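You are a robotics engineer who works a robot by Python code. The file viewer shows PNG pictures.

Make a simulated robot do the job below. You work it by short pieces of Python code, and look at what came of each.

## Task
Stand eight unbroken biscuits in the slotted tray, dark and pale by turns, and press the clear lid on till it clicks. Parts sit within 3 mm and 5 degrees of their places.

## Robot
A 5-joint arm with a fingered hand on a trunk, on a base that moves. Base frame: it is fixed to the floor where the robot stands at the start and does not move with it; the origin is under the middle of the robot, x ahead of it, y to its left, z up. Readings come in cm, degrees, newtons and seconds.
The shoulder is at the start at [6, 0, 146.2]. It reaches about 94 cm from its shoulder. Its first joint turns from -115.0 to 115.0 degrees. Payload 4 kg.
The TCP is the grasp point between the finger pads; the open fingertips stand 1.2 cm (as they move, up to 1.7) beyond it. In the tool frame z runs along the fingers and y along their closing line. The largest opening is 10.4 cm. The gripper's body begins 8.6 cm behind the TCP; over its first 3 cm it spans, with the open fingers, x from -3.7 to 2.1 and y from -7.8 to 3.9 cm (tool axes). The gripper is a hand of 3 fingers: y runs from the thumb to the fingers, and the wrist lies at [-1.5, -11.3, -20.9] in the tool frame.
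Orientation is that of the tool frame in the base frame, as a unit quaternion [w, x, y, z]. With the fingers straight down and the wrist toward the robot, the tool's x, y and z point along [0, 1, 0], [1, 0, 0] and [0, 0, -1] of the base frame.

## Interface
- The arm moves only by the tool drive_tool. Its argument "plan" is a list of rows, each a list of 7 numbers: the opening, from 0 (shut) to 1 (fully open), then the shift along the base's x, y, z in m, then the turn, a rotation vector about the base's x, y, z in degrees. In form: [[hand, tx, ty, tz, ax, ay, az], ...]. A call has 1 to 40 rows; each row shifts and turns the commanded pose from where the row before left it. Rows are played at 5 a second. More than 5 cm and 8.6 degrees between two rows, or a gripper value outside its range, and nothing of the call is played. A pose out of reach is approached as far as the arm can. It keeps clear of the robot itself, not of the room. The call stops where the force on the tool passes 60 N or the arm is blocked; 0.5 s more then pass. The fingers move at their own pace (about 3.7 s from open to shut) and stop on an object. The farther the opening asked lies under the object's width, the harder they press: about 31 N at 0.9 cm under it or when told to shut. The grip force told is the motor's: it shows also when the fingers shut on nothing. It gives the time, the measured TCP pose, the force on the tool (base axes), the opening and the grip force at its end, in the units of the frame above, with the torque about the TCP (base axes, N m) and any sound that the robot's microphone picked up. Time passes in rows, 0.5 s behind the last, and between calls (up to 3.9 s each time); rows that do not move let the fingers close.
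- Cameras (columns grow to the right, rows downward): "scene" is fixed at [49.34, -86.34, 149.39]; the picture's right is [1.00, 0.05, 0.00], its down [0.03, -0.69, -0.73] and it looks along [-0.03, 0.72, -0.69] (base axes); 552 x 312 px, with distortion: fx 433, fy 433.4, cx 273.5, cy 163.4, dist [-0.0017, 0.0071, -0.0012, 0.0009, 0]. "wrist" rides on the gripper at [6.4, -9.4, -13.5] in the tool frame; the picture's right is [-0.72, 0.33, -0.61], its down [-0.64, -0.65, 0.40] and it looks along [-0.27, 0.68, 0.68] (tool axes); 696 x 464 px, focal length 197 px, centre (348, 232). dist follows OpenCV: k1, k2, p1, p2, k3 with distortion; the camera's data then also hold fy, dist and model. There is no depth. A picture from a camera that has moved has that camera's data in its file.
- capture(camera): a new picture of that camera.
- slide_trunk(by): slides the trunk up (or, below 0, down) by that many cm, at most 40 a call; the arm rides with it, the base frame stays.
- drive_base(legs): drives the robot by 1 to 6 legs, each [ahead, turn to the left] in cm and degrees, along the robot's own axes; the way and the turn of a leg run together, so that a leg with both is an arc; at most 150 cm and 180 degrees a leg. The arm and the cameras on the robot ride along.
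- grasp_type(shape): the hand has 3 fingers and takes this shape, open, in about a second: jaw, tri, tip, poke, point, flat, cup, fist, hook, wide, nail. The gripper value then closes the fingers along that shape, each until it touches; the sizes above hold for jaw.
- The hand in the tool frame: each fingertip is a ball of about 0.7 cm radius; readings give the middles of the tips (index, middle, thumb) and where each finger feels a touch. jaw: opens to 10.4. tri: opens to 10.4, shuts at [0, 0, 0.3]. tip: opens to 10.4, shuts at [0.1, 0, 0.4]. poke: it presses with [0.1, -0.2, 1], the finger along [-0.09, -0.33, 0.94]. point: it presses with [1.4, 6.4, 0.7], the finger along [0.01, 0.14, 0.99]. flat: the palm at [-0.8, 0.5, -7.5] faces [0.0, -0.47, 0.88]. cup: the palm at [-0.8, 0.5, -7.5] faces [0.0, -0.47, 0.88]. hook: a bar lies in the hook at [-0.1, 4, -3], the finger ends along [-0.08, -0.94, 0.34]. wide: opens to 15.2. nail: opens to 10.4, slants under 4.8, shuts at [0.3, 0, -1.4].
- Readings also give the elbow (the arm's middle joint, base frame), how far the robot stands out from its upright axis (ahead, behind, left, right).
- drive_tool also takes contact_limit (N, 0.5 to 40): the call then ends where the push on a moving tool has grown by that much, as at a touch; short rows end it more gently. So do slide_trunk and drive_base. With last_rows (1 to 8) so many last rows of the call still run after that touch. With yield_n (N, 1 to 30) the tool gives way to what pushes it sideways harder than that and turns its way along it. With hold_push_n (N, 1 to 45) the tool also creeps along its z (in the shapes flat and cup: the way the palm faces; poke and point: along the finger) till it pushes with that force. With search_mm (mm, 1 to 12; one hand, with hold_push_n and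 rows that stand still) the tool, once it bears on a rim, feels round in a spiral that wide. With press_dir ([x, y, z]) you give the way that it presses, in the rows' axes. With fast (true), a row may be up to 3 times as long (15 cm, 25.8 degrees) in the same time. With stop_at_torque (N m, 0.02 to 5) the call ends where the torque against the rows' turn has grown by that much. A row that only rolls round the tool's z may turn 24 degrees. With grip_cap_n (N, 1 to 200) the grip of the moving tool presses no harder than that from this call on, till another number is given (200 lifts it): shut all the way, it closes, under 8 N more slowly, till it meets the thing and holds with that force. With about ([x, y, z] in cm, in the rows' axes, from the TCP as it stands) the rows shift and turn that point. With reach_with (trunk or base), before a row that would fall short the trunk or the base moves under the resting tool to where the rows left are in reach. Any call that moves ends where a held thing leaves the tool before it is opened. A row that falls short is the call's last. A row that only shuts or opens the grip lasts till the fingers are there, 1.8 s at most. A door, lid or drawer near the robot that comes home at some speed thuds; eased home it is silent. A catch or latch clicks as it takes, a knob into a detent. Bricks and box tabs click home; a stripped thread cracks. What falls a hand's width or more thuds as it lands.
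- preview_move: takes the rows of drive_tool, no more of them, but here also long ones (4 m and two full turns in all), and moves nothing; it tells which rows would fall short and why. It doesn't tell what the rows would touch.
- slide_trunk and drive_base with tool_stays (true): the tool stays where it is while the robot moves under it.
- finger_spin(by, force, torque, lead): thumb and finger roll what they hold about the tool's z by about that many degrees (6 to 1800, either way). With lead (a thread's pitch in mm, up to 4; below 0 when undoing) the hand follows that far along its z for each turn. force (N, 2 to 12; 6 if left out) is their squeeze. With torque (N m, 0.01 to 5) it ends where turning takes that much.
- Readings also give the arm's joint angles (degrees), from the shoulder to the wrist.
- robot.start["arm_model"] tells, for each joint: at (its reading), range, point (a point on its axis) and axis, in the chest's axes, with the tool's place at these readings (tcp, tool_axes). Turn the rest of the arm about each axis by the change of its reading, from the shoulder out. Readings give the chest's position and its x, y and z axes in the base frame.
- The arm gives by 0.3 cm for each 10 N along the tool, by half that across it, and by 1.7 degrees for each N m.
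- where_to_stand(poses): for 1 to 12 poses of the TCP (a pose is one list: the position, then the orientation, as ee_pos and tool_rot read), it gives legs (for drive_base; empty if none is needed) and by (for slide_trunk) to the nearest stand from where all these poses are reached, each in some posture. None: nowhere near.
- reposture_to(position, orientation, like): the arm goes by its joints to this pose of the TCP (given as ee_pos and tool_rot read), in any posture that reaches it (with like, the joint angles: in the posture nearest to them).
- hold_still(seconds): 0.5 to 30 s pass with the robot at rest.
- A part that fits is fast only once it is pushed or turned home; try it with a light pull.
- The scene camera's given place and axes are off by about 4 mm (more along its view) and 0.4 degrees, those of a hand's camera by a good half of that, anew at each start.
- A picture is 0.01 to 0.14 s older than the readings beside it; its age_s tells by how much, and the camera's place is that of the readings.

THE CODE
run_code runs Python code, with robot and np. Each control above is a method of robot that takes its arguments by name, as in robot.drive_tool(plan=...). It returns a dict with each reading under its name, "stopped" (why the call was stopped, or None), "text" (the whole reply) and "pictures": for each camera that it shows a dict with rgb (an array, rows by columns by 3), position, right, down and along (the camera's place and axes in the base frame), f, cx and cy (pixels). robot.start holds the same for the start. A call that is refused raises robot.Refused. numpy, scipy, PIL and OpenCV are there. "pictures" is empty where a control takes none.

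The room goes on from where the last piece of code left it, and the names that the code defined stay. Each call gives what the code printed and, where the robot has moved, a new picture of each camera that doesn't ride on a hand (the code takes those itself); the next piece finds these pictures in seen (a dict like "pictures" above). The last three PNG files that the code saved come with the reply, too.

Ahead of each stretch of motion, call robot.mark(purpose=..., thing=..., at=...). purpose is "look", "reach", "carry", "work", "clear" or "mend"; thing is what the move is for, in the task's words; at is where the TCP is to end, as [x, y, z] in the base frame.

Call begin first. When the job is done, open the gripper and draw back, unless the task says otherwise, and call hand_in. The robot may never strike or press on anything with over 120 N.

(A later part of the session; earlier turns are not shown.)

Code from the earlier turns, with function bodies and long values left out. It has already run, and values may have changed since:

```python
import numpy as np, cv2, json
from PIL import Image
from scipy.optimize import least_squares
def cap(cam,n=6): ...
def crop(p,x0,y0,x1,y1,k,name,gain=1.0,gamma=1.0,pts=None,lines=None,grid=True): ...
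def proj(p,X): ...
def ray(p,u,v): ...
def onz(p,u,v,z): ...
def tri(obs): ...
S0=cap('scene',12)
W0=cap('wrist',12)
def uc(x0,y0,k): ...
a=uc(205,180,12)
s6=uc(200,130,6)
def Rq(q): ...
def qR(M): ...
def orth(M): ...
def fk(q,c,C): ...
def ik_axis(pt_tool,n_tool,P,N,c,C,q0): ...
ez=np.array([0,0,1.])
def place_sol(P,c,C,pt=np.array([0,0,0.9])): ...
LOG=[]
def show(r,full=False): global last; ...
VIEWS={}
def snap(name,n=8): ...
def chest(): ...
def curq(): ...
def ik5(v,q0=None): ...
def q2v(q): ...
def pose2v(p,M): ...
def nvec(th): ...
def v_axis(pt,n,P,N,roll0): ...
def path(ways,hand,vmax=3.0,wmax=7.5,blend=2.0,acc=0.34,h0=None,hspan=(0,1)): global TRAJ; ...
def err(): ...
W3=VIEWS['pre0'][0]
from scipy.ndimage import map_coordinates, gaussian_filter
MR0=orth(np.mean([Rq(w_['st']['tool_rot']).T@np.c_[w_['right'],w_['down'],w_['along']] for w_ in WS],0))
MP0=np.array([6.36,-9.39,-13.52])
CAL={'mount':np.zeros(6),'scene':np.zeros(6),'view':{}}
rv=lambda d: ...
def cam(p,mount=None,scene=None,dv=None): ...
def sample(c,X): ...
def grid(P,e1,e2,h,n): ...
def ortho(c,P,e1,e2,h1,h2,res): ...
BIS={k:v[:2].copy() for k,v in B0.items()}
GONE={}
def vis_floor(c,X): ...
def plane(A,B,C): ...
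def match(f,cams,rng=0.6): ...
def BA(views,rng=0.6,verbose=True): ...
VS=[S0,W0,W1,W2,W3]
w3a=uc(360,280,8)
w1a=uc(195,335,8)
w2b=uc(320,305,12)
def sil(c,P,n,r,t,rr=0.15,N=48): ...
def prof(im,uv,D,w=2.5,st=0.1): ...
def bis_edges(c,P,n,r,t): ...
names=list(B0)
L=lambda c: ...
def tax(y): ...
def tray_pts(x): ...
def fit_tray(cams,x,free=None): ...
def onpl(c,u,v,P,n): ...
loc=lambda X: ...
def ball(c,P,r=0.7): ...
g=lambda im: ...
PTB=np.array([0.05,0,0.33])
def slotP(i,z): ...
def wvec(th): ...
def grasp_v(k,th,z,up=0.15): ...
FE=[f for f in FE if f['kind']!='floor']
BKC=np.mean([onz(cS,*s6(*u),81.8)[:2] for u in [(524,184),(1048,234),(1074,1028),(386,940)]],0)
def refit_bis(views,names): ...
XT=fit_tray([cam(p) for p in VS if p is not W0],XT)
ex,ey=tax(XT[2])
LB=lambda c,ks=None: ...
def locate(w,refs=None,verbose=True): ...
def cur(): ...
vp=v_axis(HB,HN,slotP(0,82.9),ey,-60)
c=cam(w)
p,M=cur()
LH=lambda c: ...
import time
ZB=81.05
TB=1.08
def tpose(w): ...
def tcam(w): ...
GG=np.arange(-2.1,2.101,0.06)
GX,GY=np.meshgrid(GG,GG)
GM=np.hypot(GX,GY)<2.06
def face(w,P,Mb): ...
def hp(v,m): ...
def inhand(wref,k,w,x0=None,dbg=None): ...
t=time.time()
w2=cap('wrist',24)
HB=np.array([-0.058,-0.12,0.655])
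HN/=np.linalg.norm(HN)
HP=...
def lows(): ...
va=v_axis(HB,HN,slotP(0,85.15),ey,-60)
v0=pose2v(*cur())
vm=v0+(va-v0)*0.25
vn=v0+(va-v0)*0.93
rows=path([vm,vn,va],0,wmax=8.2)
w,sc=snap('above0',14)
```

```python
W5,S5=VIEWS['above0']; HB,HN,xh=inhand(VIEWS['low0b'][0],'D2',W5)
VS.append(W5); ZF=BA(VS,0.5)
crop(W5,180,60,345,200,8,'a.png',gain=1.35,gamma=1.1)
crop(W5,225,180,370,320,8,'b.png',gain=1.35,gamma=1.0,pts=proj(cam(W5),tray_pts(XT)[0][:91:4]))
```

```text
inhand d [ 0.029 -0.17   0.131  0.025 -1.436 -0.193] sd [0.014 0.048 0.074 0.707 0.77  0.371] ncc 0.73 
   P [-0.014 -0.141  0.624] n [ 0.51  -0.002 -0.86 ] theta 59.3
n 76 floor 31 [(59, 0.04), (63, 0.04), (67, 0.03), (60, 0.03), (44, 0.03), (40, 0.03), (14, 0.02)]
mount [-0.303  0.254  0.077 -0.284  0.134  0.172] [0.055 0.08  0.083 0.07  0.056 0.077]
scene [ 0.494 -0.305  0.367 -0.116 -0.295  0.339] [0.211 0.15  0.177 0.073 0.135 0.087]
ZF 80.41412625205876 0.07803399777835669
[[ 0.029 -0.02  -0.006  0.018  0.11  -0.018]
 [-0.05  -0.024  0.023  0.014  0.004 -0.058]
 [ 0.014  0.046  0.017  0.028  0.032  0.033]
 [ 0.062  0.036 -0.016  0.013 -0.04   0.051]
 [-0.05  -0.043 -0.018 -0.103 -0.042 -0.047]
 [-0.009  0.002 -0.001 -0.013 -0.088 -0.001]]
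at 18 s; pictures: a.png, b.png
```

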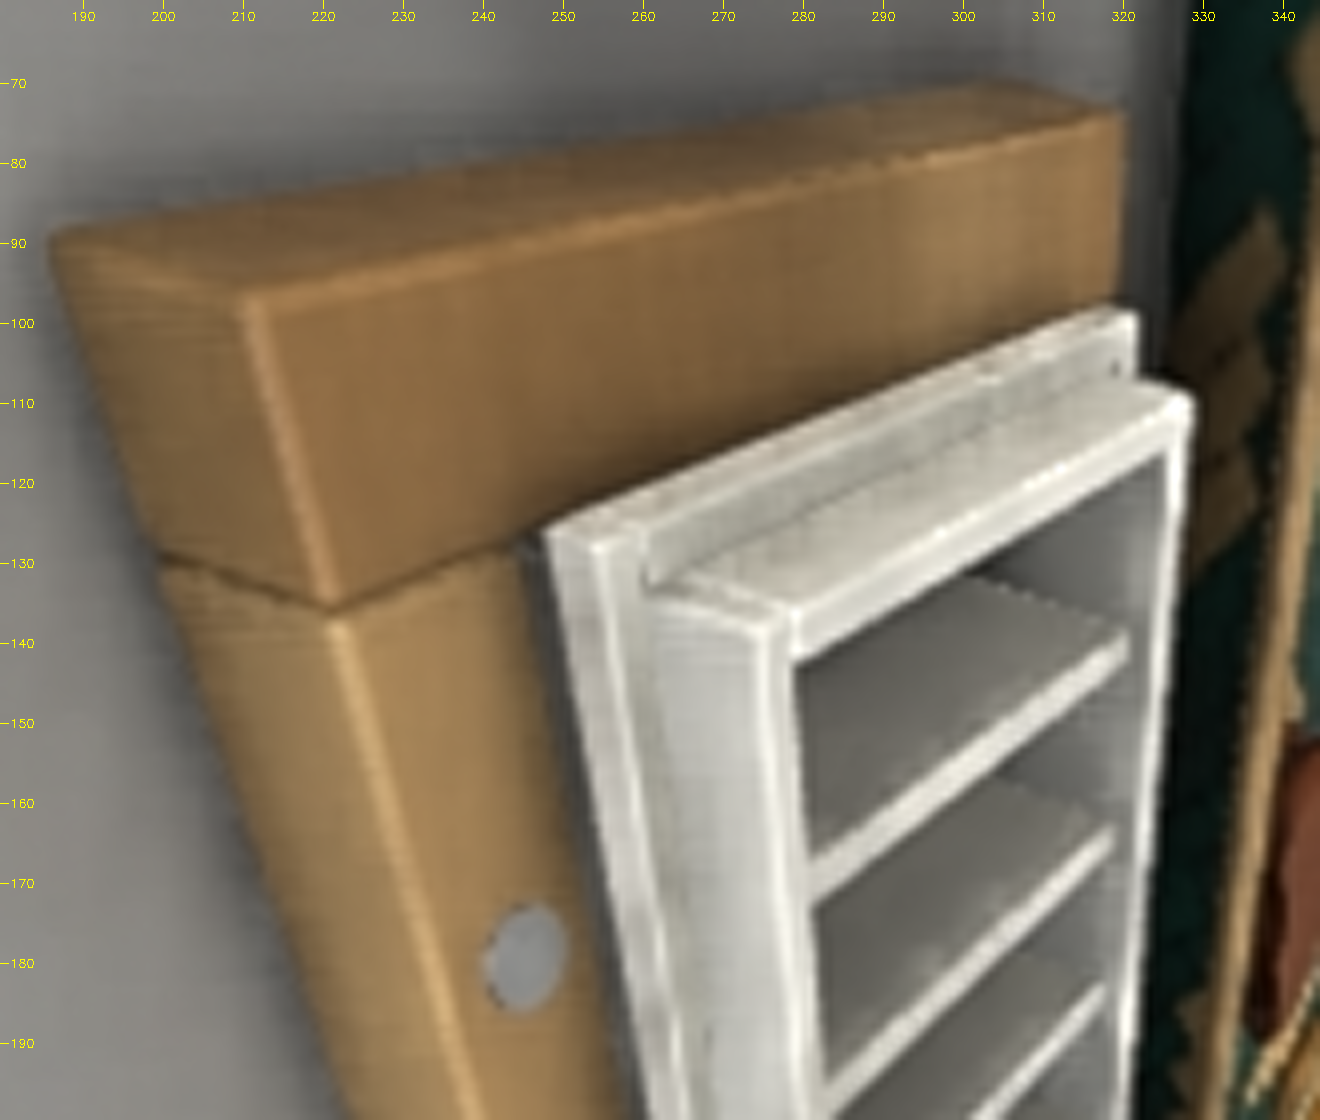

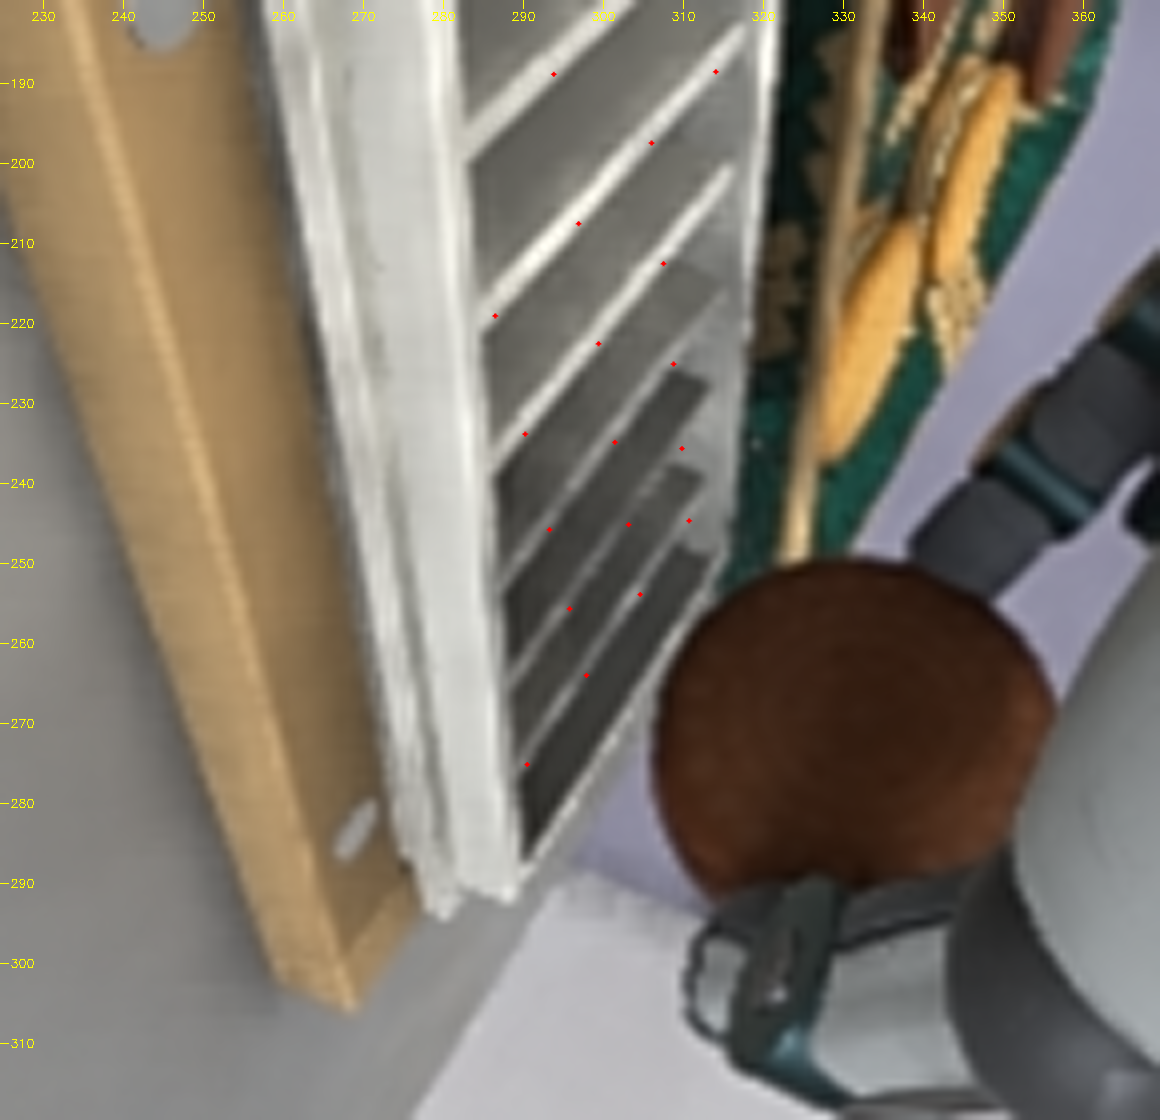

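```python
def tray_model(x):
    cx,cy,yaw,pit,zd,hi,zw,li=x; e1,e2=tax(yaw); P=[];T=[];N=[];K=[]
    u=np.linspace(-1.5,1.7,9)[:,None]
    for i in range(1,8): P.append([cx,cy,zd]+e1*u+e2*(i-4)*pit);T+=[e1]*9;N+=[e2]*9;K+=[0]*9
    v=np.repeat(np.arange(8)-3.5,2)[:,None]+np.tile([-.12,.12],8)[:,None]
    for sg in(-1,1):
        P.append([cx,cy,zw]+e1*sg*hi+e2*v*pit);T+=[e2]*16;N+=[e1*sg]*16;K+=[1]*16
        P.append([cx,cy,zw]+e2*sg*li+e1*u);T+=[e1]*9;N+=[e2*sg]*9;K+=[1]*9
    return np.concatenate(P),np.array(T),np.array(N),np.array(K)
FILLED={}
def tray_obs(c,x,wd=2.0):
    P,T,N,K=tray_model(x); uv=proj(c,P); d=proj(c,P+T*.1)-uv; d/=np.linalg.norm(d,axis=1,keepdims=True); D=np.c_[-d[:,1],d[:,0]]
    sc_=((proj(c,P+N*.1)-uv)*D).sum(1)*10; D*=np.sign(sc_)[:,None]; sc_=abs(sc_)
    tt,V3=prof(gaussian_filter(c['avg'],(.5,.5,0)),uv,D,7,.05); V=V3.mean(-1); G=np.gradient(V,axis=1)/.05
    vis=sample(c,P)[1]; I=[];O=[]; e1,e2=tax(x[2]); dv=c['position']-P; dv/=np.linalg.norm(dv,axis=1,keepdims=True)
    for sl,t0 in FILLED.items():
        if t0<=c['st']['time']:
            C=np.r_[x[:2],82.8]+e2*(sl-3.5)*x[3]
            for o in(-.75,.75):
                t=((C+e2*o-P)@e2)/(dv@e2); vis&=~((t>0)&(np.linalg.norm(P+dv*t[:,None]-C-e2*o,axis=1)<2.7))
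    for i in np.where(vis)[0]:
        if K[i]==0:
            h=max(.15*sc_[i],.9); w_=min(wd,.5*sc_[i]); a_=np.where(abs(tt+h)<w_)[0]; b_=np.where(abs(tt-h)<w_)[0]
            if len(a_)<5: continue
            ja=a_[G[i,a_].argmax()]; jb=b_[G[i,b_].argmin()]
            if ja in(a_[0],a_[-1]) or jb in(b_[0],b_[-1]) or min(G[i,ja],-G[i,jb])<7 or not .6*h<(tt[jb]-tt[ja])/2<1.6*h: continue
            I.append(i);O.append((tt[ja]+tt[jb])/2)
        else:
            if dv[i]@N[i]<-0.45: continue
            a_=np.where(abs(tt)<wd)[0]; ja=a_[G[i,a_].argmax()]
            if ja in(a_[0],a_[-1]) or G[i,ja]<15 or (sc_[i]<5.5 and dv[i]@N[i]<.4) or 'dist' in c: continue
            I.append(i);O.append(tt[ja])
    I=np.array(I,int); return I,D[I],(uv[I]*D[I]).sum(1)+np.array(O)
rob=lambda e:np.sign(e)*np.sqrt(4*np.log1p(e*e/4))
def BA2(views,xt,rng=0.4):
    cams={i:cam(p) for i,p in enumerate(views)}
    F=[(f,o) for f in FE for o in [match(f,cams,rng)] if len(o)>=3]+[(f,{i:np.array(u) for i,u in f['obs'].items()}) for f in MAN]
    TO={i:tray_obs(c,xt) for i,c in cams.items()}
    nv=len(views)-1; nc0=12+6*nv; nc=nc0+9
    x0=np.r_[CAL['mount'],CAL['scene'],np.concatenate([CAL['view'].get(p['st']['time'],np.zeros(6)) for p in views[1:]]),ZF,xt,np.concatenate([f['X'] for f,o in F])]
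    idx={i:np.array([k for k,(f,o) in enumerate(F) if i in o],int) for i in cams}; obs={i:np.array([F[k][1][i] for k in idx[i]]).reshape(-1,2) for i in cams}
    fl=np.array([k for k,(f,o) in enumerate(F) if f['kind']=='floor'])
    sg=np.r_[[.25]*3,[.22]*3,.4,.4,.7,[.4]*3,([.055]*3+[.07]*3)*nv]
    def res(x,raw=False):
        X=x[nc:].reshape(-1,3); out=[]; ot=[]; P=tray_model(x[nc0+1:nc])[0]
        for i,p in enumerate(views):
            c=cam(p,x[:6],x[6:12],x[6+6*i:12+6*i]); out.append((proj(c,X[idx[i]])-obs[i]).ravel())
            I,D,O=TO[i]; ot.append((proj(c,P[I])*D).sum(1)-O if len(I) else np.zeros(0))
        if raw: return out,ot
        return np.r_[rob(np.concatenate(out)/.15),(X[fl,2]-x[nc0])/0.02,rob(np.concatenate(ot)/.3),x[:nc0]/sg]
    def jac(x):
        r0=res(x); Jm=np.zeros((len(r0),len(x)))
        for j in range(nc): d=x.copy(); d[j]+=1e-5; Jm[:,j]=(res(d)-r0)/1e-5
        own=np.r_[np.concatenate([np.repeat(idx[i],2) for i in cams]),fl]
        for a_ in range(3):
            d=x.copy(); d[nc+a_::3]+=1e-5; g=(res(d)-r0)/1e-5; Jm[np.arange(len(own)),nc+3*own+a_]=g[:len(own)]
        return Jm
    r=least_squares(res,x0,jac,max_nfev=30); x=r.x; sd=np.sqrt(np.diag(np.linalg.inv(r.jac.T@r.jac)))
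    CAL['mount']=x[:6];CAL['scene']=x[6:12]
    for i,p in enumerate(views[1:]): CAL['view'][p['st']['time']]=x[12+6*i:18+6*i]
    for (f,o),X in zip(F,x[nc:].reshape(-1,3)): f['X']=X
    for f in FE:
        if f['kind']=='floor': f['X'][2]=x[nc0]
    for o in res(x,True): print([(len(e),round(float(np.median(abs(e))),2)) for e in o if len(e)])
    print('mount',x[:6],sd[:6]);print('scene',x[6:12]);print('ZF,tray',x[nc0:nc],sd[nc0:nc]);print(x[12:nc0].reshape(-1,6))
    return x[nc0],x[nc0+1:nc]
w5a=uc(180,60,8); w5b=uc(225,180,8)
MAN=[dict(kind='man',X=np.array([37.7,-26.5,81.05]),obs={2:w1a(924,564),3:w2b(455,820),5+1:w5a(526,958)}),
     dict(kind='man',X=np.array([36.84,-35.7,81.05]),obs={2:w1a(1261,467),3:w2b(901,733),6:w5b(357,830)}),
     dict(kind='man',X=np.array([44.4,-27.15,81.05]),obs={0:a(711,317),4:w3a(264,386)})]
XT=np.array([40.533,-31.408,-5.4,1.591,82.03,2.4,82.25,6.22])
for _ in range(2): ZF,XT=BA2(VS,XT)
ex,ey=tax(XT[2]); TC=np.r_[XT[:2],0]; PIT=XT[3]; cS=cam(S0)
refit_bis(VS[:-1],names)
locate(VIEWS['low0b'][0]); ZB=ZF+0.56
inhand(VIEWS['low0b'][0],'D2',W5); HB,HN,xh=inhand(VIEWS['low0b'][0],'D2',w2)
p,M=cur(); print('biscuit rel slot',loc(p+M@HB)-[0,-3.5*PIT,0],'n',(M@HN)@ex,(M@HN)@ez)
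crop(S5,205,200,275,260,14,'b.png',gain=1.8,gamma=0.8,lines=LH(cS),pts=proj(cS,tray_model(XT)[0][::2]))
crop(W5,225,180,370,320,8,'a.png',gain=1.35,lines=LH(cam(W5)),pts=proj(cam(W5),tray_model(XT)[0][::2]))
```

```text
[(124, 0.04), (124, 0.03), (142, 0.03), (124, 0.03), (96, 0.03), (86, 0.03), (32, 0.03)]
[(63, 0.07), (33, 0.1), (102, 0.09), (75, 0.07), (42, 0.04), (24, 0.06), (81, 0.08)]
mount [-0.322  0.222  0.072 -0.247  0.115  0.199] [0.055 0.084 0.092 0.051 0.043 0.059]
scene [ 0.501 -0.259  0.397 -0.085 -0.303  0.276]
ZF,tray [ 80.427  40.653 -31.418  -5.755   1.591  82.017   2.355  82.178   6.177] [0.083 0.095 0.073 0.099 0.004 0.079 0.008 0.081 0.019]
[[ 0.029 -0.035 -0.009  0.015  0.109 -0.011]
 [-0.052 -0.03   0.034  0.011  0.009 -0.051]
 [ 0.017  0.059  0.025  0.012  0.029  0.011]
 [ 0.072  0.03  -0.037  0.015 -0.073  0.064]
 [-0.041 -0.048 -0.024 -0.096 -0.055 -0.036]
 [-0.034  0.019  0.009 -0.038 -0.092  0.007]]
[(120, 0.03), (126, 0.03), (142, 0.03), (126, 0.03), (96, 0.03), (86, 0.03), (32, 0.02)]
[(63, 0.1), (34, 0.11), (103, 0.08), (73, 0.07), (49, 0.05), (30, 0.06), (85, 0.08)]
mount [-0.321  0.217  0.087 -0.227  0.121  0.177] [0.054 0.084 0.092 0.052 0.043 0.059]
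scene [ 0.533 -0.309  0.395 -0.121 -0.322  0.278]
ZF,tray [ 80.415  40.668 -31.423  -5.702   1.591  82.014   2.359  82.193   6.188] [0.083 0.095 0.073 0.091 0.004 0.079 0.006 0.079 0.019]
[[ 0.031 -0.035 -0.008  0.014  0.116 -0.01 ]
 [-0.051 -0.029  0.031  0.011  0.014 -0.047]
 [ 0.015  0.06   0.024  0.014  0.037  0.009]
 [ 0.072  0.031 -0.034  0.002 -0.065  0.057]
 [-0.04  -0.054 -0.027 -0.095 -0.065 -0.033]
 [-0.037  0.022  0.013 -0.032 -0.103  0.009]]
[ 2.296 80.518 81.543] 0.18879118590641042 990
P1 [ 52.488 -19.019] D1 [ 58.223 -19.832] D2 [ 51.599 -26.889] P2 [ 57.623 -26.949] D3 [ 56.755 -34.801] P3 [ 62.673 -35.646] P4 [ 49.959 -41.872] D4 [ 61.753 -42.741] 
locate 48 [-0.078  0.035 -0.032  0.026 -0.046  0.046] 0.06023669389324482 tcp [ 51.202 -26.955  81.718]
inhand d [ 0.031 -0.173  0.136 -0.021 -1.486 -0.174] sd [0.014 0.048 0.074 0.695 0.75  0.365] ncc 0.73 
   P [ 0.026 -0.138  0.711] n [ 0.511 -0.001 -0.86 ] theta 59.3
inhand d [ 0.049 -0.128  0.053  0.01  -1.056  0.387] sd [0.005 0.018 0.027 0.252 0.279 0.139] ncc 0.94 
   P [-0.031 -0.092  0.774] n [ 0.505 -0.001 -0.863] theta 59.7
biscuit rel slot [ 0.014  0.314 85.053] n -0.016861791452229134 -0.005341914581396461
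at 18 s; pictures: b.png, a.png
```

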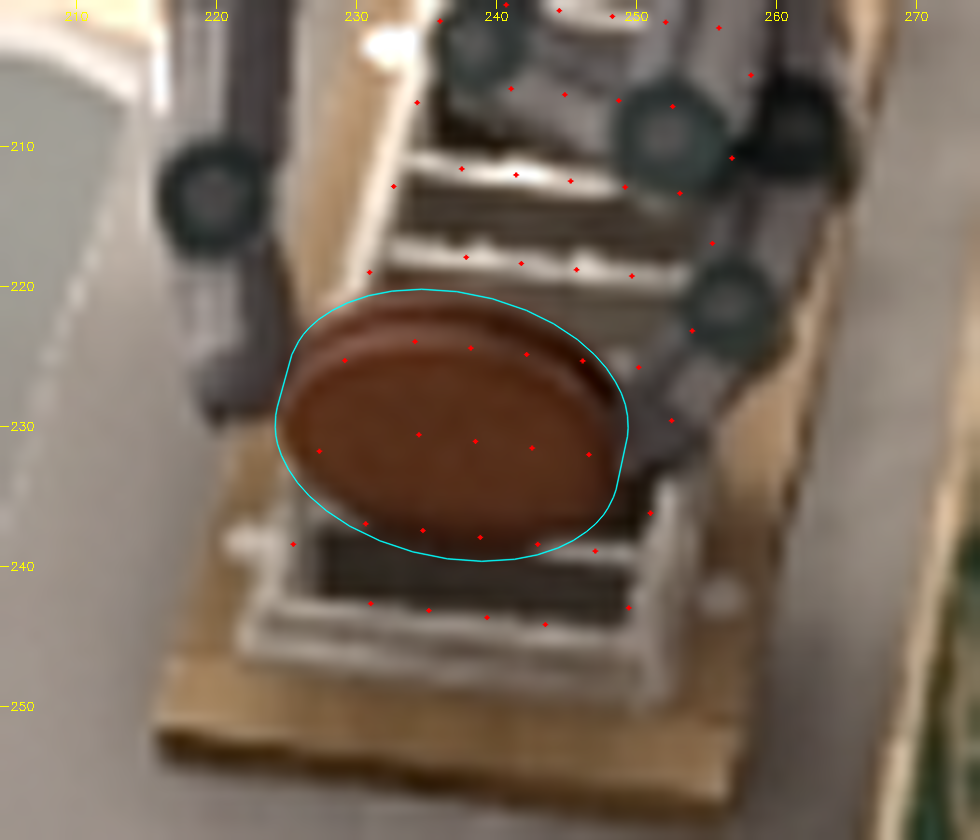

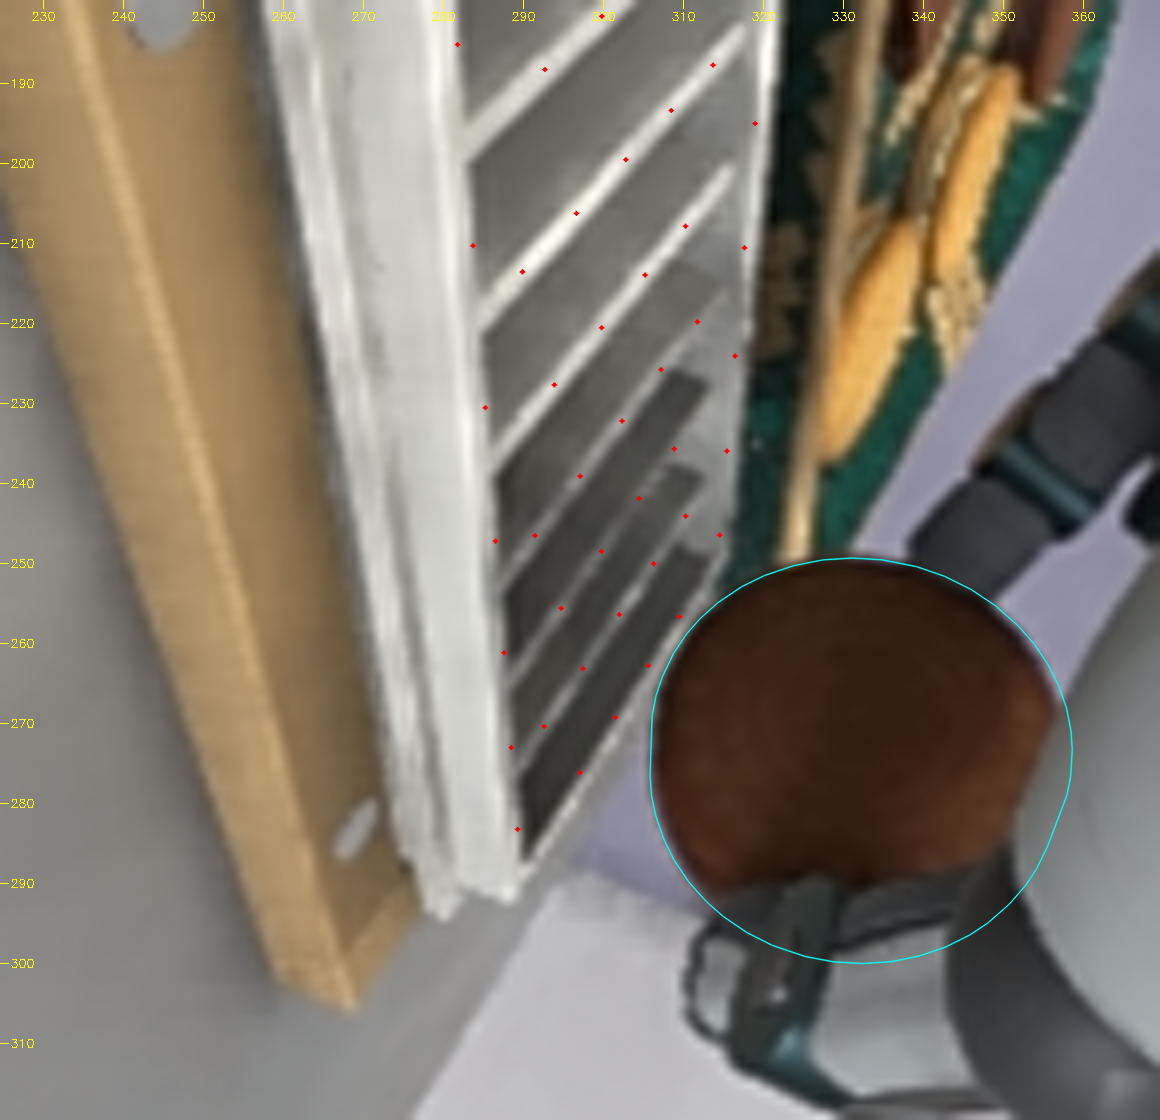

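```python
HB=np.array([-0.015,-0.105,0.755])
def locate_tray(w,verbose=True):
    d=np.zeros(6); P=tray_model(XT)[0]
    for wd in(3.5,2.0,2.0):
        I,D,O=tray_obs(cam(w,dv=d),XT,wd)
        r=least_squares(lambda d:np.r_[((proj(cam(w,dv=d),P[I])*D).sum(1)-O)/.25,d/np.r_[[.15]*3,[.08]*3]],d,loss='soft_l1'); d=r.x
    CAL['view'][w['st']['time']]=d; sd=np.sqrt(np.diag(np.linalg.inv(r.jac.T@r.jac)))
    if verbose: print('tray-locate',len(I),d,'sd',sd[:3],'res %.2f'%(np.median(abs(r.fun))*.25))
def rel(i):
    p,M=cur(); o=loc(p+M@HB)-[0,(i-3.5)*PIT,0]; print('biscuit rel slot',o,'yaw %.1f lean %.1f'%(-np.degrees((M@HN)@ex),np.degrees((M@HN)@ez)),'y tilt %.1f'%np.degrees(M[2,1])); return o
def pics(w,sc):
    p,M=cur(); LH=lambda c:[np.vstack([u,u[:1]]) for u in [sil(c,p+M@HB,M@HN,2.28,1.05)[0]]]
    crop(w,260,190,380,320,6,'a.png',gain=1.4,gamma=.85,lines=LH(cam(w))); crop(sc,205,165,283,262,8,'b.png',gain=1.8,gamma=0.8,lines=LH(cS))
    A,B=np.array(Image.open('a.png')),np.array(Image.open('b.png')); h=min(len(A),len(B)); import os; os.remove('a.png'); os.remove('b.png'); Image.fromarray(np.hstack([A[:h],B[:h]])).save('ab.png')
va=v_axis(HB,HN,slotP(0,84.6),ey,-60)
show(robot.drive_tool(plan=path([va],0,vmax=.4,acc=1))); err()
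w,sc=snap('mouth0',5); locate_tray(w); rel(0); pics(w,sc)
```

```text
{'stopped': None, 'time': 19.3, 'ee_pos': [40.37, -36.51, 84.89], 'tool_rot': [0.339, 0.647, 0.578, -0.365], 'force': [-0.1, -0.1, -0.3], 'opening': 4.15, 'finger_force': 6.4, 'fingertips': [[0.0, 2.61, 0.46], [-0.98, -0.21, -5.77], [0.15, -3.06, 0.29]]} [('touch', [[0.09, 2.06, 0.35], None, [0.11, -2.52, 0.26]])]
  off [ 0.09  -0.191 -0.08 ] [-0.028  0.026 -0.116] trunk [-87.7, 11.3] tilt [0.0, -0.0165, 0.9999]
tray-locate 84 [-0.086  0.157  0.097  0.006  0.004 -0.001] sd [0.019 0.012 0.006] res 0.07
biscuit rel slot [ 0.006 -0.034 84.617] yaw -0.1 lean -0.0 y tilt 1.0
at 19 s; pictures: scene, ab.png
```

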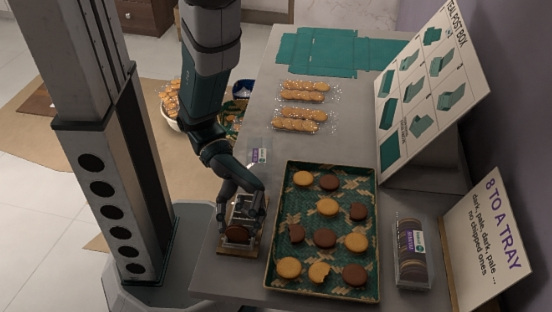

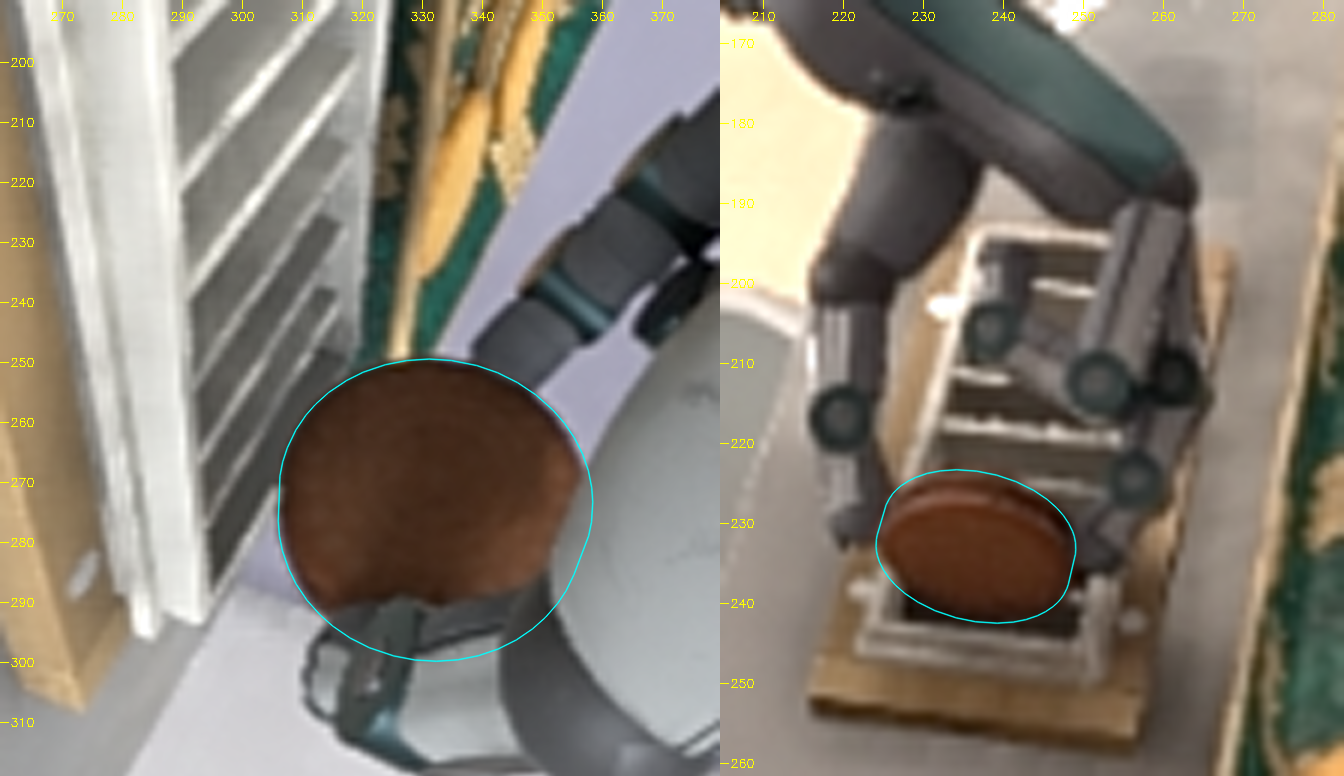

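```python
va=v_axis(HB,HN,slotP(0,82.6),ey,-60)
show(robot.drive_tool(plan=path([va],0,vmax=.25,acc=1),contact_limit=3),True); err()
w,sc=snap('in0',10); locate_tray(w); rel(0); pics(w,sc); inhand(VIEWS['low0b'][0],'D2',w,x0=xh)
```

```text
time: 21.6
ee_pos: [40.4, -36.56, 83.16]
tool_rot: [0.339, 0.646, 0.578, -0.365]
force: [0.9, 0.6, 0.4]
moment: [-0.01, 0.01, -0.01]
opening: 4.15
finger_force: 6.3
shape: tip
fingertips: [[0.0, 2.61, 0.46], [-0.98, -0.21, -5.77], [-0.02, -3.02, 0.31]]
touch: [[0.09, 2.08, 0.38], -, [0.1, -2.48, 0.32]]
joint angles: [54.6, 97.7, 0.0, 109.4, 0.0, -94.7, -70.5]
elbow: [38.27, -27.07, 128.36]
joints allow a turn about the tool's z of: [0.0, 0.0]
trunk travel left (down, up): [-87.7, 11.3]
robot x, y, heading: [12.65, -0.02, -0.1]
stands out: [32.9, 28.6, 32.6, 38.2]
chest position: [12.89, -2.23, 136.61]
chest axes: [[1.0, 0.0002, 0.0], [-0.0002, 0.9999, 0.0164], [0.0, -0.0164, 0.9999]]
  off [ 0.12  -0.241  0.19 ] [-0.074 -0.002 -0.05 ] trunk [-87.7, 11.3] tilt [0.0, -0.0164, 0.9999]
tray-locate 76 [-0.062  0.144 -0.054 -0.01  -0.014  0.024] sd [0.033 0.024 0.006] res 0.10
biscuit rel slot [ 0.067 -0.091 82.737] yaw -0.0 lean -0.1 y tilt 0.9
inhand d [ 0.08  -0.269  0.253 -0.974 -2.945  0.006] sd [0.046 0.249 0.373 2.647 3.33  1.012] ncc 0.32 
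   P [ 0.041 -0.234  0.585] n [ 0.533  0.016 -0.846] theta 57.8
at 22 s; pictures: scene, ab.png
```

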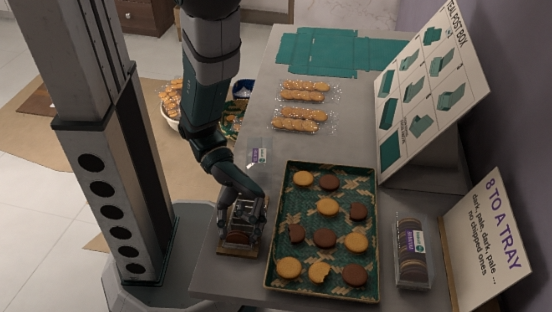

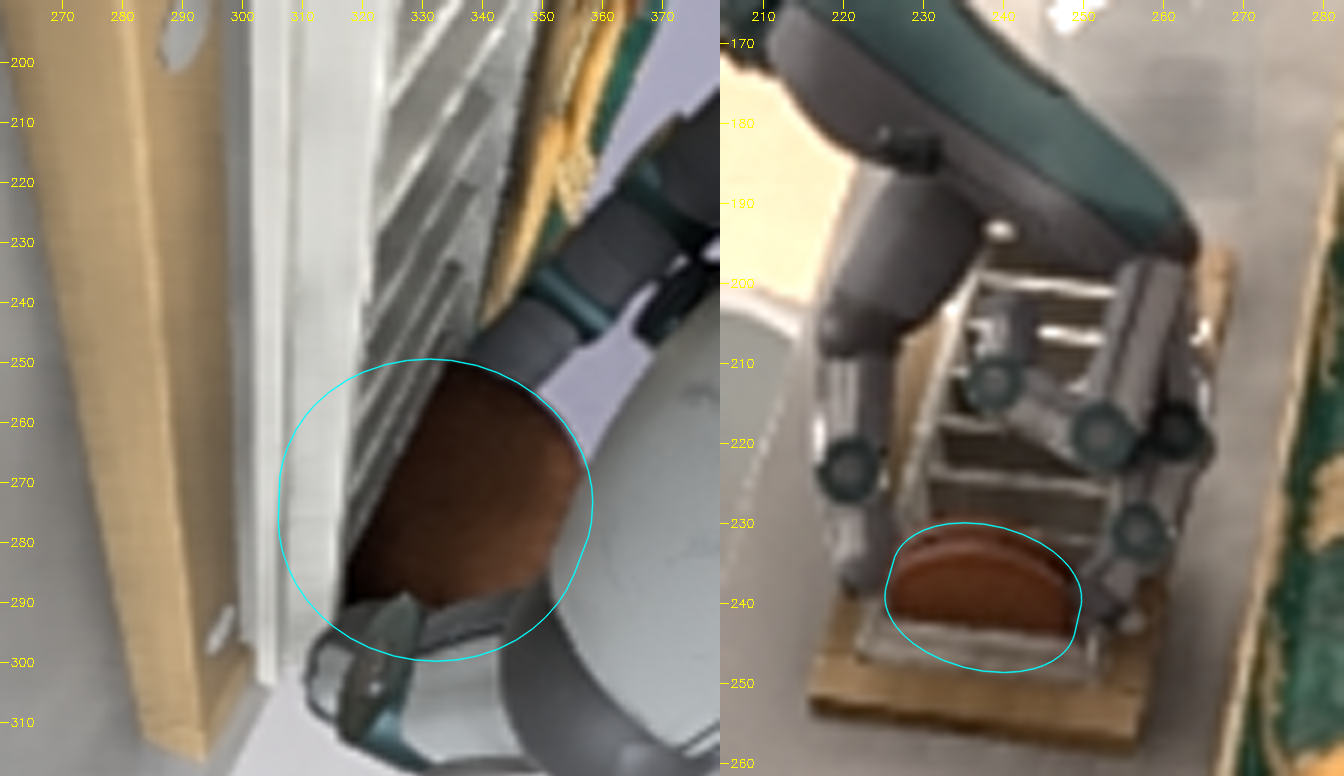

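```python
HS=np.array([[0,3.9,.3,.95],[0,-3.9,.3,.95],[.4,4.3,-1.3,1.0],[.8,4.3,-3.2,1.1],[.9,3.5,-5.6,1.1],[1,2.8,-8,1.3],[-1.5,3.2,-2.9,1.2],[-1.3,1.6,-2.9,.95],[-1.2,.1,-3,1.1],[-1.55,3,-5.4,1.15],[-1.6,2.8,-8,1.3],[.2,-4.5,-1.8,1.1],[.3,-5,-5.5,1.3],[.3,-3,-10,2],[-2.2,1.5,-8.8,1.6],[-2.2,-1,-10.5,1.8],[-1.5,-4,-12,3],[-1.5,-7.1,-15.3,4],[-1.5,-11.3,-20.9,5],[6.05,-9.2,-13.5,2]])
LIDC=onz(cS,*s6(355,153),84.2); print(LIDC); LIDY=2.5
def sbox(X,C,yaw,h):
    e1,e2=tax(yaw); d=abs(np.c_[(X-C)@e1,(X-C)@e2,X[:,2]-C[2]])-h; return np.linalg.norm(np.maximum(d,0),axis=1)+np.minimum(d.max(1),0)
def scyl(X,C,n):
    z=(X-C)@n; r_=np.linalg.norm(X-C-z[:,None]*n,axis=1); d=np.c_[r_-2.3,abs(z)-.55]; return np.linalg.norm(np.maximum(d,0),axis=1)+np.minimum(d.max(1),0)
def clear(poses,gone,filled,thr=1.5,lid=True):
    X=np.concatenate([p+HS[:,:3]@M.T for p,M in poses]); r_=np.tile(HS[:,3],len(poses)); D={}
    if lid: D['lid']=sbox(X,np.r_[LIDC[:2],82.1],LIDY,[3.1,7.1,2.1])
    D['tray']=sbox(X,TC+[0,0,81.1],XT[2],[2.7,6.5,1.1])
    for sg in(-1,1):
        D['rimx%d'%sg]=sbox(X,np.r_[BKC,81]+sg*9.7*ex,XT[2],[.4,16.5,.9]); D['rimy%d'%sg]=sbox(X,np.r_[BKC,81]+sg*16.15*ey,XT[2],[10,.4,.9])
    D['sample']=sbox(X,np.array([73.5,-40,83]),-5,[3.3,7.5,3])
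    for k in BIS:
        if k not in gone: D[k]=scyl(X,np.r_[BIS[k],81],ez)
    for i in filled: D['slot%d'%i]=scyl(X,slotP(i,82.6),ey)
    return {k:(round(float((d-r_).min()),2),int((d-r_).argmin()%len(HS))) for k,d in D.items() if (d-r_).min()<thr}
for k,u in {'C1':(940,482),'C2':(566,618),'C3':(722,850)}.items(): BIS[k]=onz(cS,*s6(*u),81.35)[:2]
BKC=np.mean([onz(cS,*s6(*u),81.8)[:2] for u in [(524,184),(1048,234),(1074,1028),(386,940)]],0)
TH=[place_sol(slotP(i,82.7),*chest(),pt=HB)[0][5] for i in range(8)]; print(np.round(TH,1))
ORDER=['D2','P4','D1','P1','D4','P2','D3','P3']
for i,k in enumerate(ORDER):
    v=grasp_v(k,TH[i]+1,81.4); print(i,k,clear([(v[:3],ik5(v)[1])],ORDER[:i],range(i)))
    v=v_axis(HB,nvec(TH[i]),slotP(i,82.7),ey,-60); print('     place',clear([(v[:3],ik5(v)[1])],ORDER[:i+1],range(i)))
```

```text
[ 42.637 -15.067  84.2  ]
[58.9 54.8 51.1 47.6 44.4 41.3 38.3 35.5]
0 D2 {'rimx-1': (0.58, 11), 'P1': (1.35, 1), 'D2': (0.66, 1), 'C2': (0.32, 0)}
     place {'tray': (0.36, 1), 'rimx-1': (1.34, 2)}
1 P4 {'rimx-1': (0.11, 6), 'rimy-1': (-0.63, 0), 'P4': (0.66, 0), 'C2': (0.84, 1)}
     place {'tray': (0.38, 1), 'rimx-1': (1.43, 2), 'slot0': (1.12, 1)}
2 D1 {'rimy1': (0.18, 1), 'P1': (0.97, 8), 'D1': (0.66, 0), 'P2': (0.52, 6)}
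     place {'tray': (0.39, 1), 'rimx-1': (1.49, 0), 'slot1': (1.11, 1)}
3 P1 {'lid': (1.01, 14), 'rimx-1': (0.17, 8), 'rimy1': (-0.23, 1), 'P1': (0.66, 0)}
     place {'tray': (0.4, 1), 'slot2': (1.1, 1)}
4 D4 {'rimy-1': (-0.32, 0), 'P3': (0.12, 1), 'D4': (0.62, 8), 'C3': (0.33, 8)}
     place {'tray': (0.41, 1), 'slot3': (1.09, 1)}
5 P2 {'P2': (0.54, 8), 'D3': (0.67, 2)}
     place {'tray': (0.43, 1), 'slot4': (1.08, 1)}
6 D3 {'D3': (0.47, 8), 'C2': (-0.07, 8), 'C3': (0.56, 2)}
     place {'tray': (0.43, 1), 'slot5': (1.07, 1)}
7 P3 {'P3': (0.42, 8), 'C1': (0.96, 1), 'C3': (1.4, 9)}
     place {'lid': (0.73, 3), 'tray': (0.44, 1), 'slot6': (1.06, 1)}
at 22 s; pictures: none, as the robot has not moved
```

```python
def orth_grid(c,z,u0,u1,v0,v1,res=0.04,C=None,gain=1.5):
    C=np.r_[BKC,z] if C is None else np.r_[C[:2],z]
    U=np.arange(u0,u1,res); V=np.arange(v1,v0,-res); v,ok=sample(c,C+U[None,:,None]*ex+V[:,None,None]*ey)
    im=np.ascontiguousarray((255*np.clip(v*gain/255,0,1)**.8).astype(np.uint8))
    for u in range(int(np.ceil(u0)),int(u1)+1): cv2.line(im,(int((u-u0)/res),0),(int((u-u0)/res),8),(255,255,0),1); cv2.putText(im,str(u),(int((u-u0)/res)-8,20),0,.33,(255,255,0),1)
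    for u in range(int(np.ceil(v0)),int(v1)+1): cv2.line(im,(0,int((v1-u)/res)),(8,int((v1-u)/res)),(255,255,0),1); cv2.putText(im,str(u),(10,int((v1-u)/res)+4),0,.33,(255,255,0),1)
    return im
print(BKC,{k:np.round([(v-BKC)@ex[:2],(v-BKC)@ey[:2]],2) for k,v in BIS.items()})
Image.fromarray(np.hstack([orth_grid(cam(p),81.8,-11.5,11.5,-18,18) for p in (S0,W3,W0)])).save('a.png')
Image.fromarray(np.hstack([orth_grid(cam(p),ZF,-11.5,11.5,-18,18) for p in (S0,W3,W0)])).save('b.png')
```

```text
[ 57.089 -30.999] {'P1': array([-5.77, 11.46]), 'D1': array([ 0.02, 11.22]), 'D2': array([-5.87,  3.54]), 'P2': array([0.13, 4.08]), 'D3': array([ 0.04, -3.82]), 'P3': array([ 6.02, -4.07]), 'P4': array([ -6.01, -11.53]), 'D4': array([  5.81, -11.22]), 'C1': array([5.97, 3.94]), 'C2': array([-5.96, -3.57]), 'C3': array([ -0.34, -11.51])}
at 22 s; pictures: a.png, b.png
```

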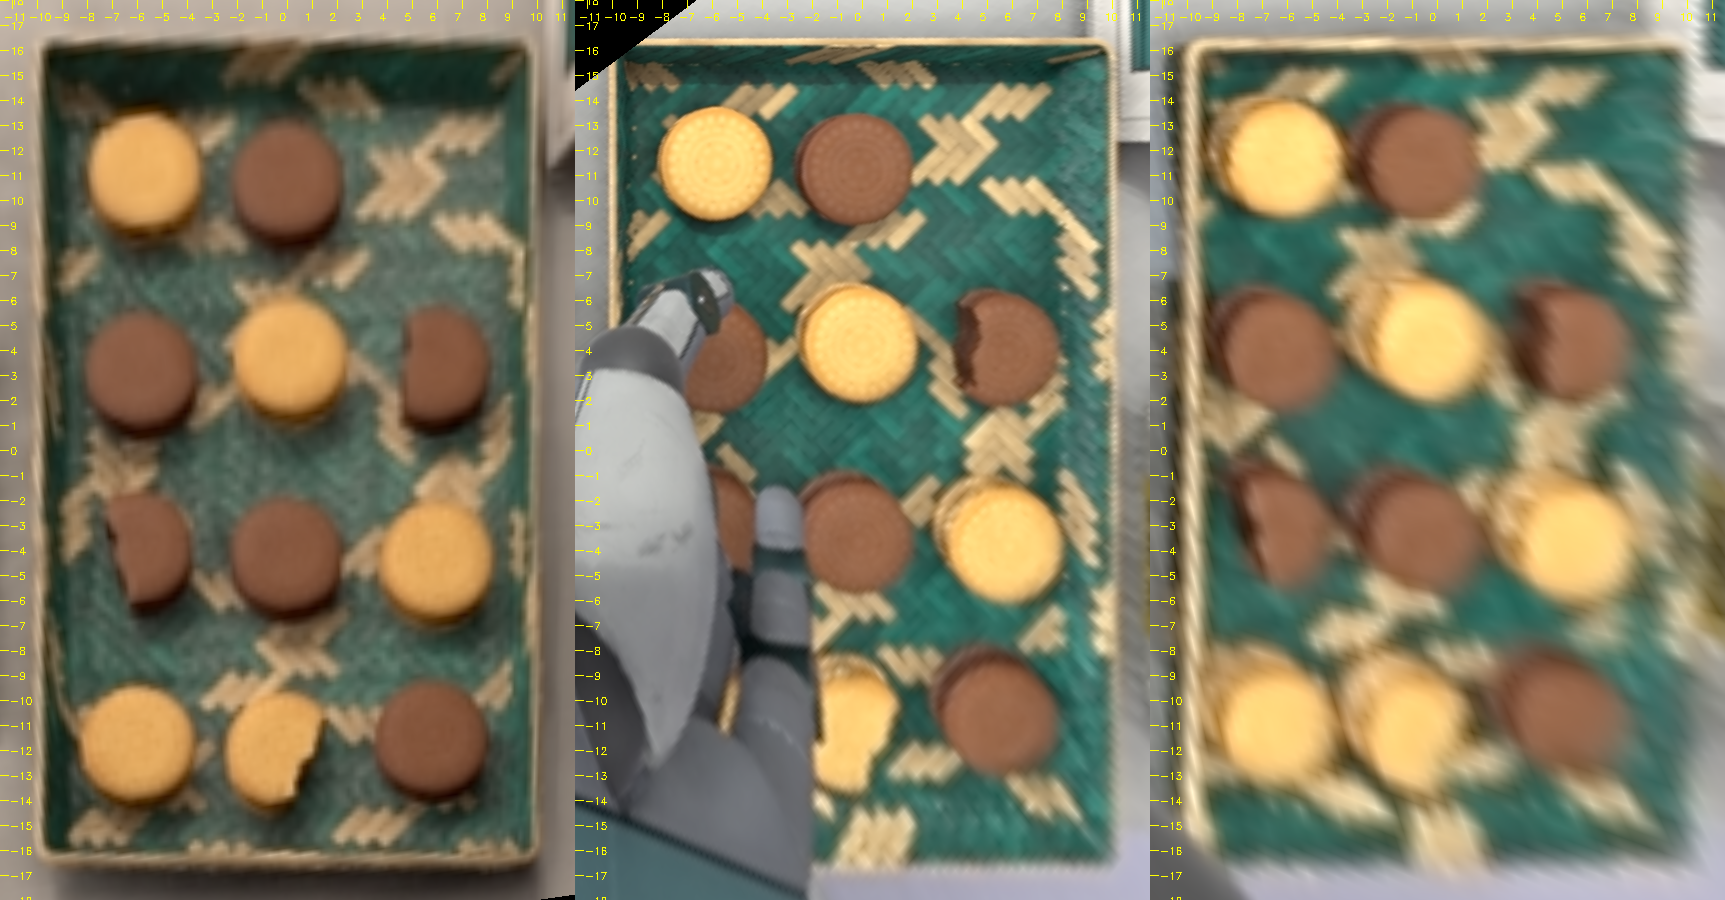

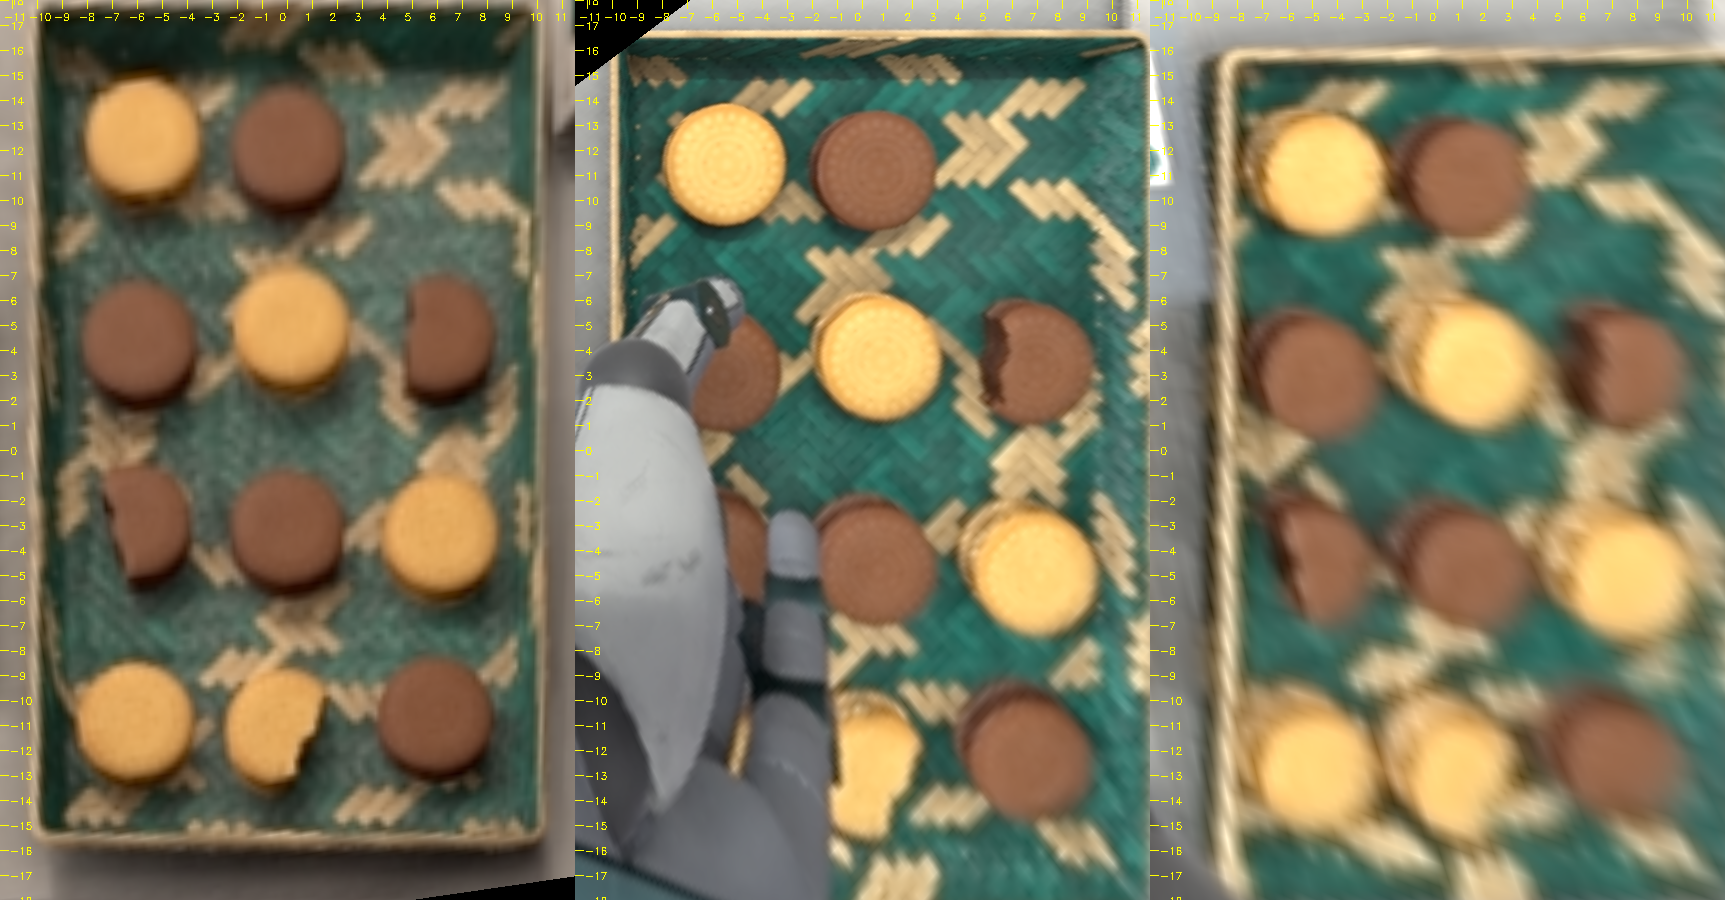

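```python
HS[0]=[0,3.4,.35,.78];HS[1]=[0,-3.4,.35,.78];HS[2]=[.4,4.0,-1.3,1.0];HS[11]=[.2,-4.1,-1.8,1.1]
ORDER=['D2','P4','D3','P1','D4','P2','D1','P3']
def gv(i,dz=0,dy=0):
    """grasp pose: nail corners dz above the floor"""
    th=TH[i]+1; n=nvec(th); h=-(np.array([-.48,0,1.13])-PTB)@n
    return v_axis(PTB+0.13*wvec(th)+[0,dy,0],n,np.r_[BIS[ORDER[i]],ZF+0.08+h+dz],ez,45)
print(gv(0))
DY=[0,.15,0,-.12,.05,0,-.05,0]
for i,k in enumerate(ORDER):
    v=gv(i,0,DY[i]); print(i,k,clear([(v[:3],ik5(v)[1])],ORDER[:i],range(i)))
OP=0.52
v0=pose2v(*cur()); g=gv(1,1.4,DY[1])
robot.mark(purpose='clear',thing='dark biscuit',at=[float(x) for x in v0[:3]+[0,0,4]])
show(robot.drive_tool(plan=[[OP,0,0,0,0,0,0]]),True)
w,sc=snap('rel0',4); locate_tray(w); pics(w,sc)
```

```text
[ 51.27  -26.969  81.713 133.042  43.023]
0 D2 {'rimx-1': (0.71, 11), 'D2': (0.32, 1), 'C2': (0.76, 2)}
1 P4 {'rimx-1': (0.17, 6), 'rimy-1': (0.15, 2), 'P4': (0.17, 0), 'C2': (1.35, 1)}
2 D3 {'D3': (0.32, 1), 'C2': (0.82, 8), 'C3': (0.92, 2)}
3 P1 {'lid': (1.08, 14), 'rimx-1': (0.24, 8), 'rimy1': (0.5, 1), 'P1': (0.2, 1)}
4 D4 {'rimy-1': (0.07, 2), 'P3': (0.71, 1), 'D4': (0.27, 0), 'C3': (0.37, 8)}
5 P2 {'D1': (0.87, 1), 'P2': (0.32, 1)}
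6 D1 {'lid': (0.96, 16), 'rimy1': (0.51, 11), 'D1': (0.27, 1)}
7 P3 {'P3': (0.32, 1), 'C3': (1.4, 9)}
time: 23.0
ee_pos: [40.41, -36.57, 83.13]
tool_rot: [0.339, 0.646, 0.578, -0.365]
force: [-0.7, -0.2, 0.7]
mean force: [0.14, 0.01, 0.41]
moment: [-0.02, -0.03, 0.01]
opening: 5.35
finger_force: 0.0
shape: tip
fingertips: [[-0.07, 3.36, 0.36], [-0.85, -0.43, -4.68], [0.04, -3.48, 0.23]]
joint angles: [54.6, 97.7, 0.0, 109.3, 0.0, -94.6, -70.5]
elbow: [38.27, -27.07, 128.36]
joints allow a turn about the tool's z of: [0.0, 0.0]
trunk travel left (down, up): [-87.7, 11.3]
robot x, y, heading: [12.65, -0.02, -0.1]
stands out: [33.2, 28.6, 32.6, 38.3]
chest position: [12.9, -2.24, 136.61]
chest axes: [[1.0, 0.0001, 0.0], [-0.0001, 0.9999, 0.0165], [0.0, -0.0165, 0.9999]]
tray-locate 75 [-0.112  0.155 -0.057  0.057 -0.011  0.019] sd [0.041 0.029 0.006] res 0.13
at 23 s; pictures: scene, ab.png
```

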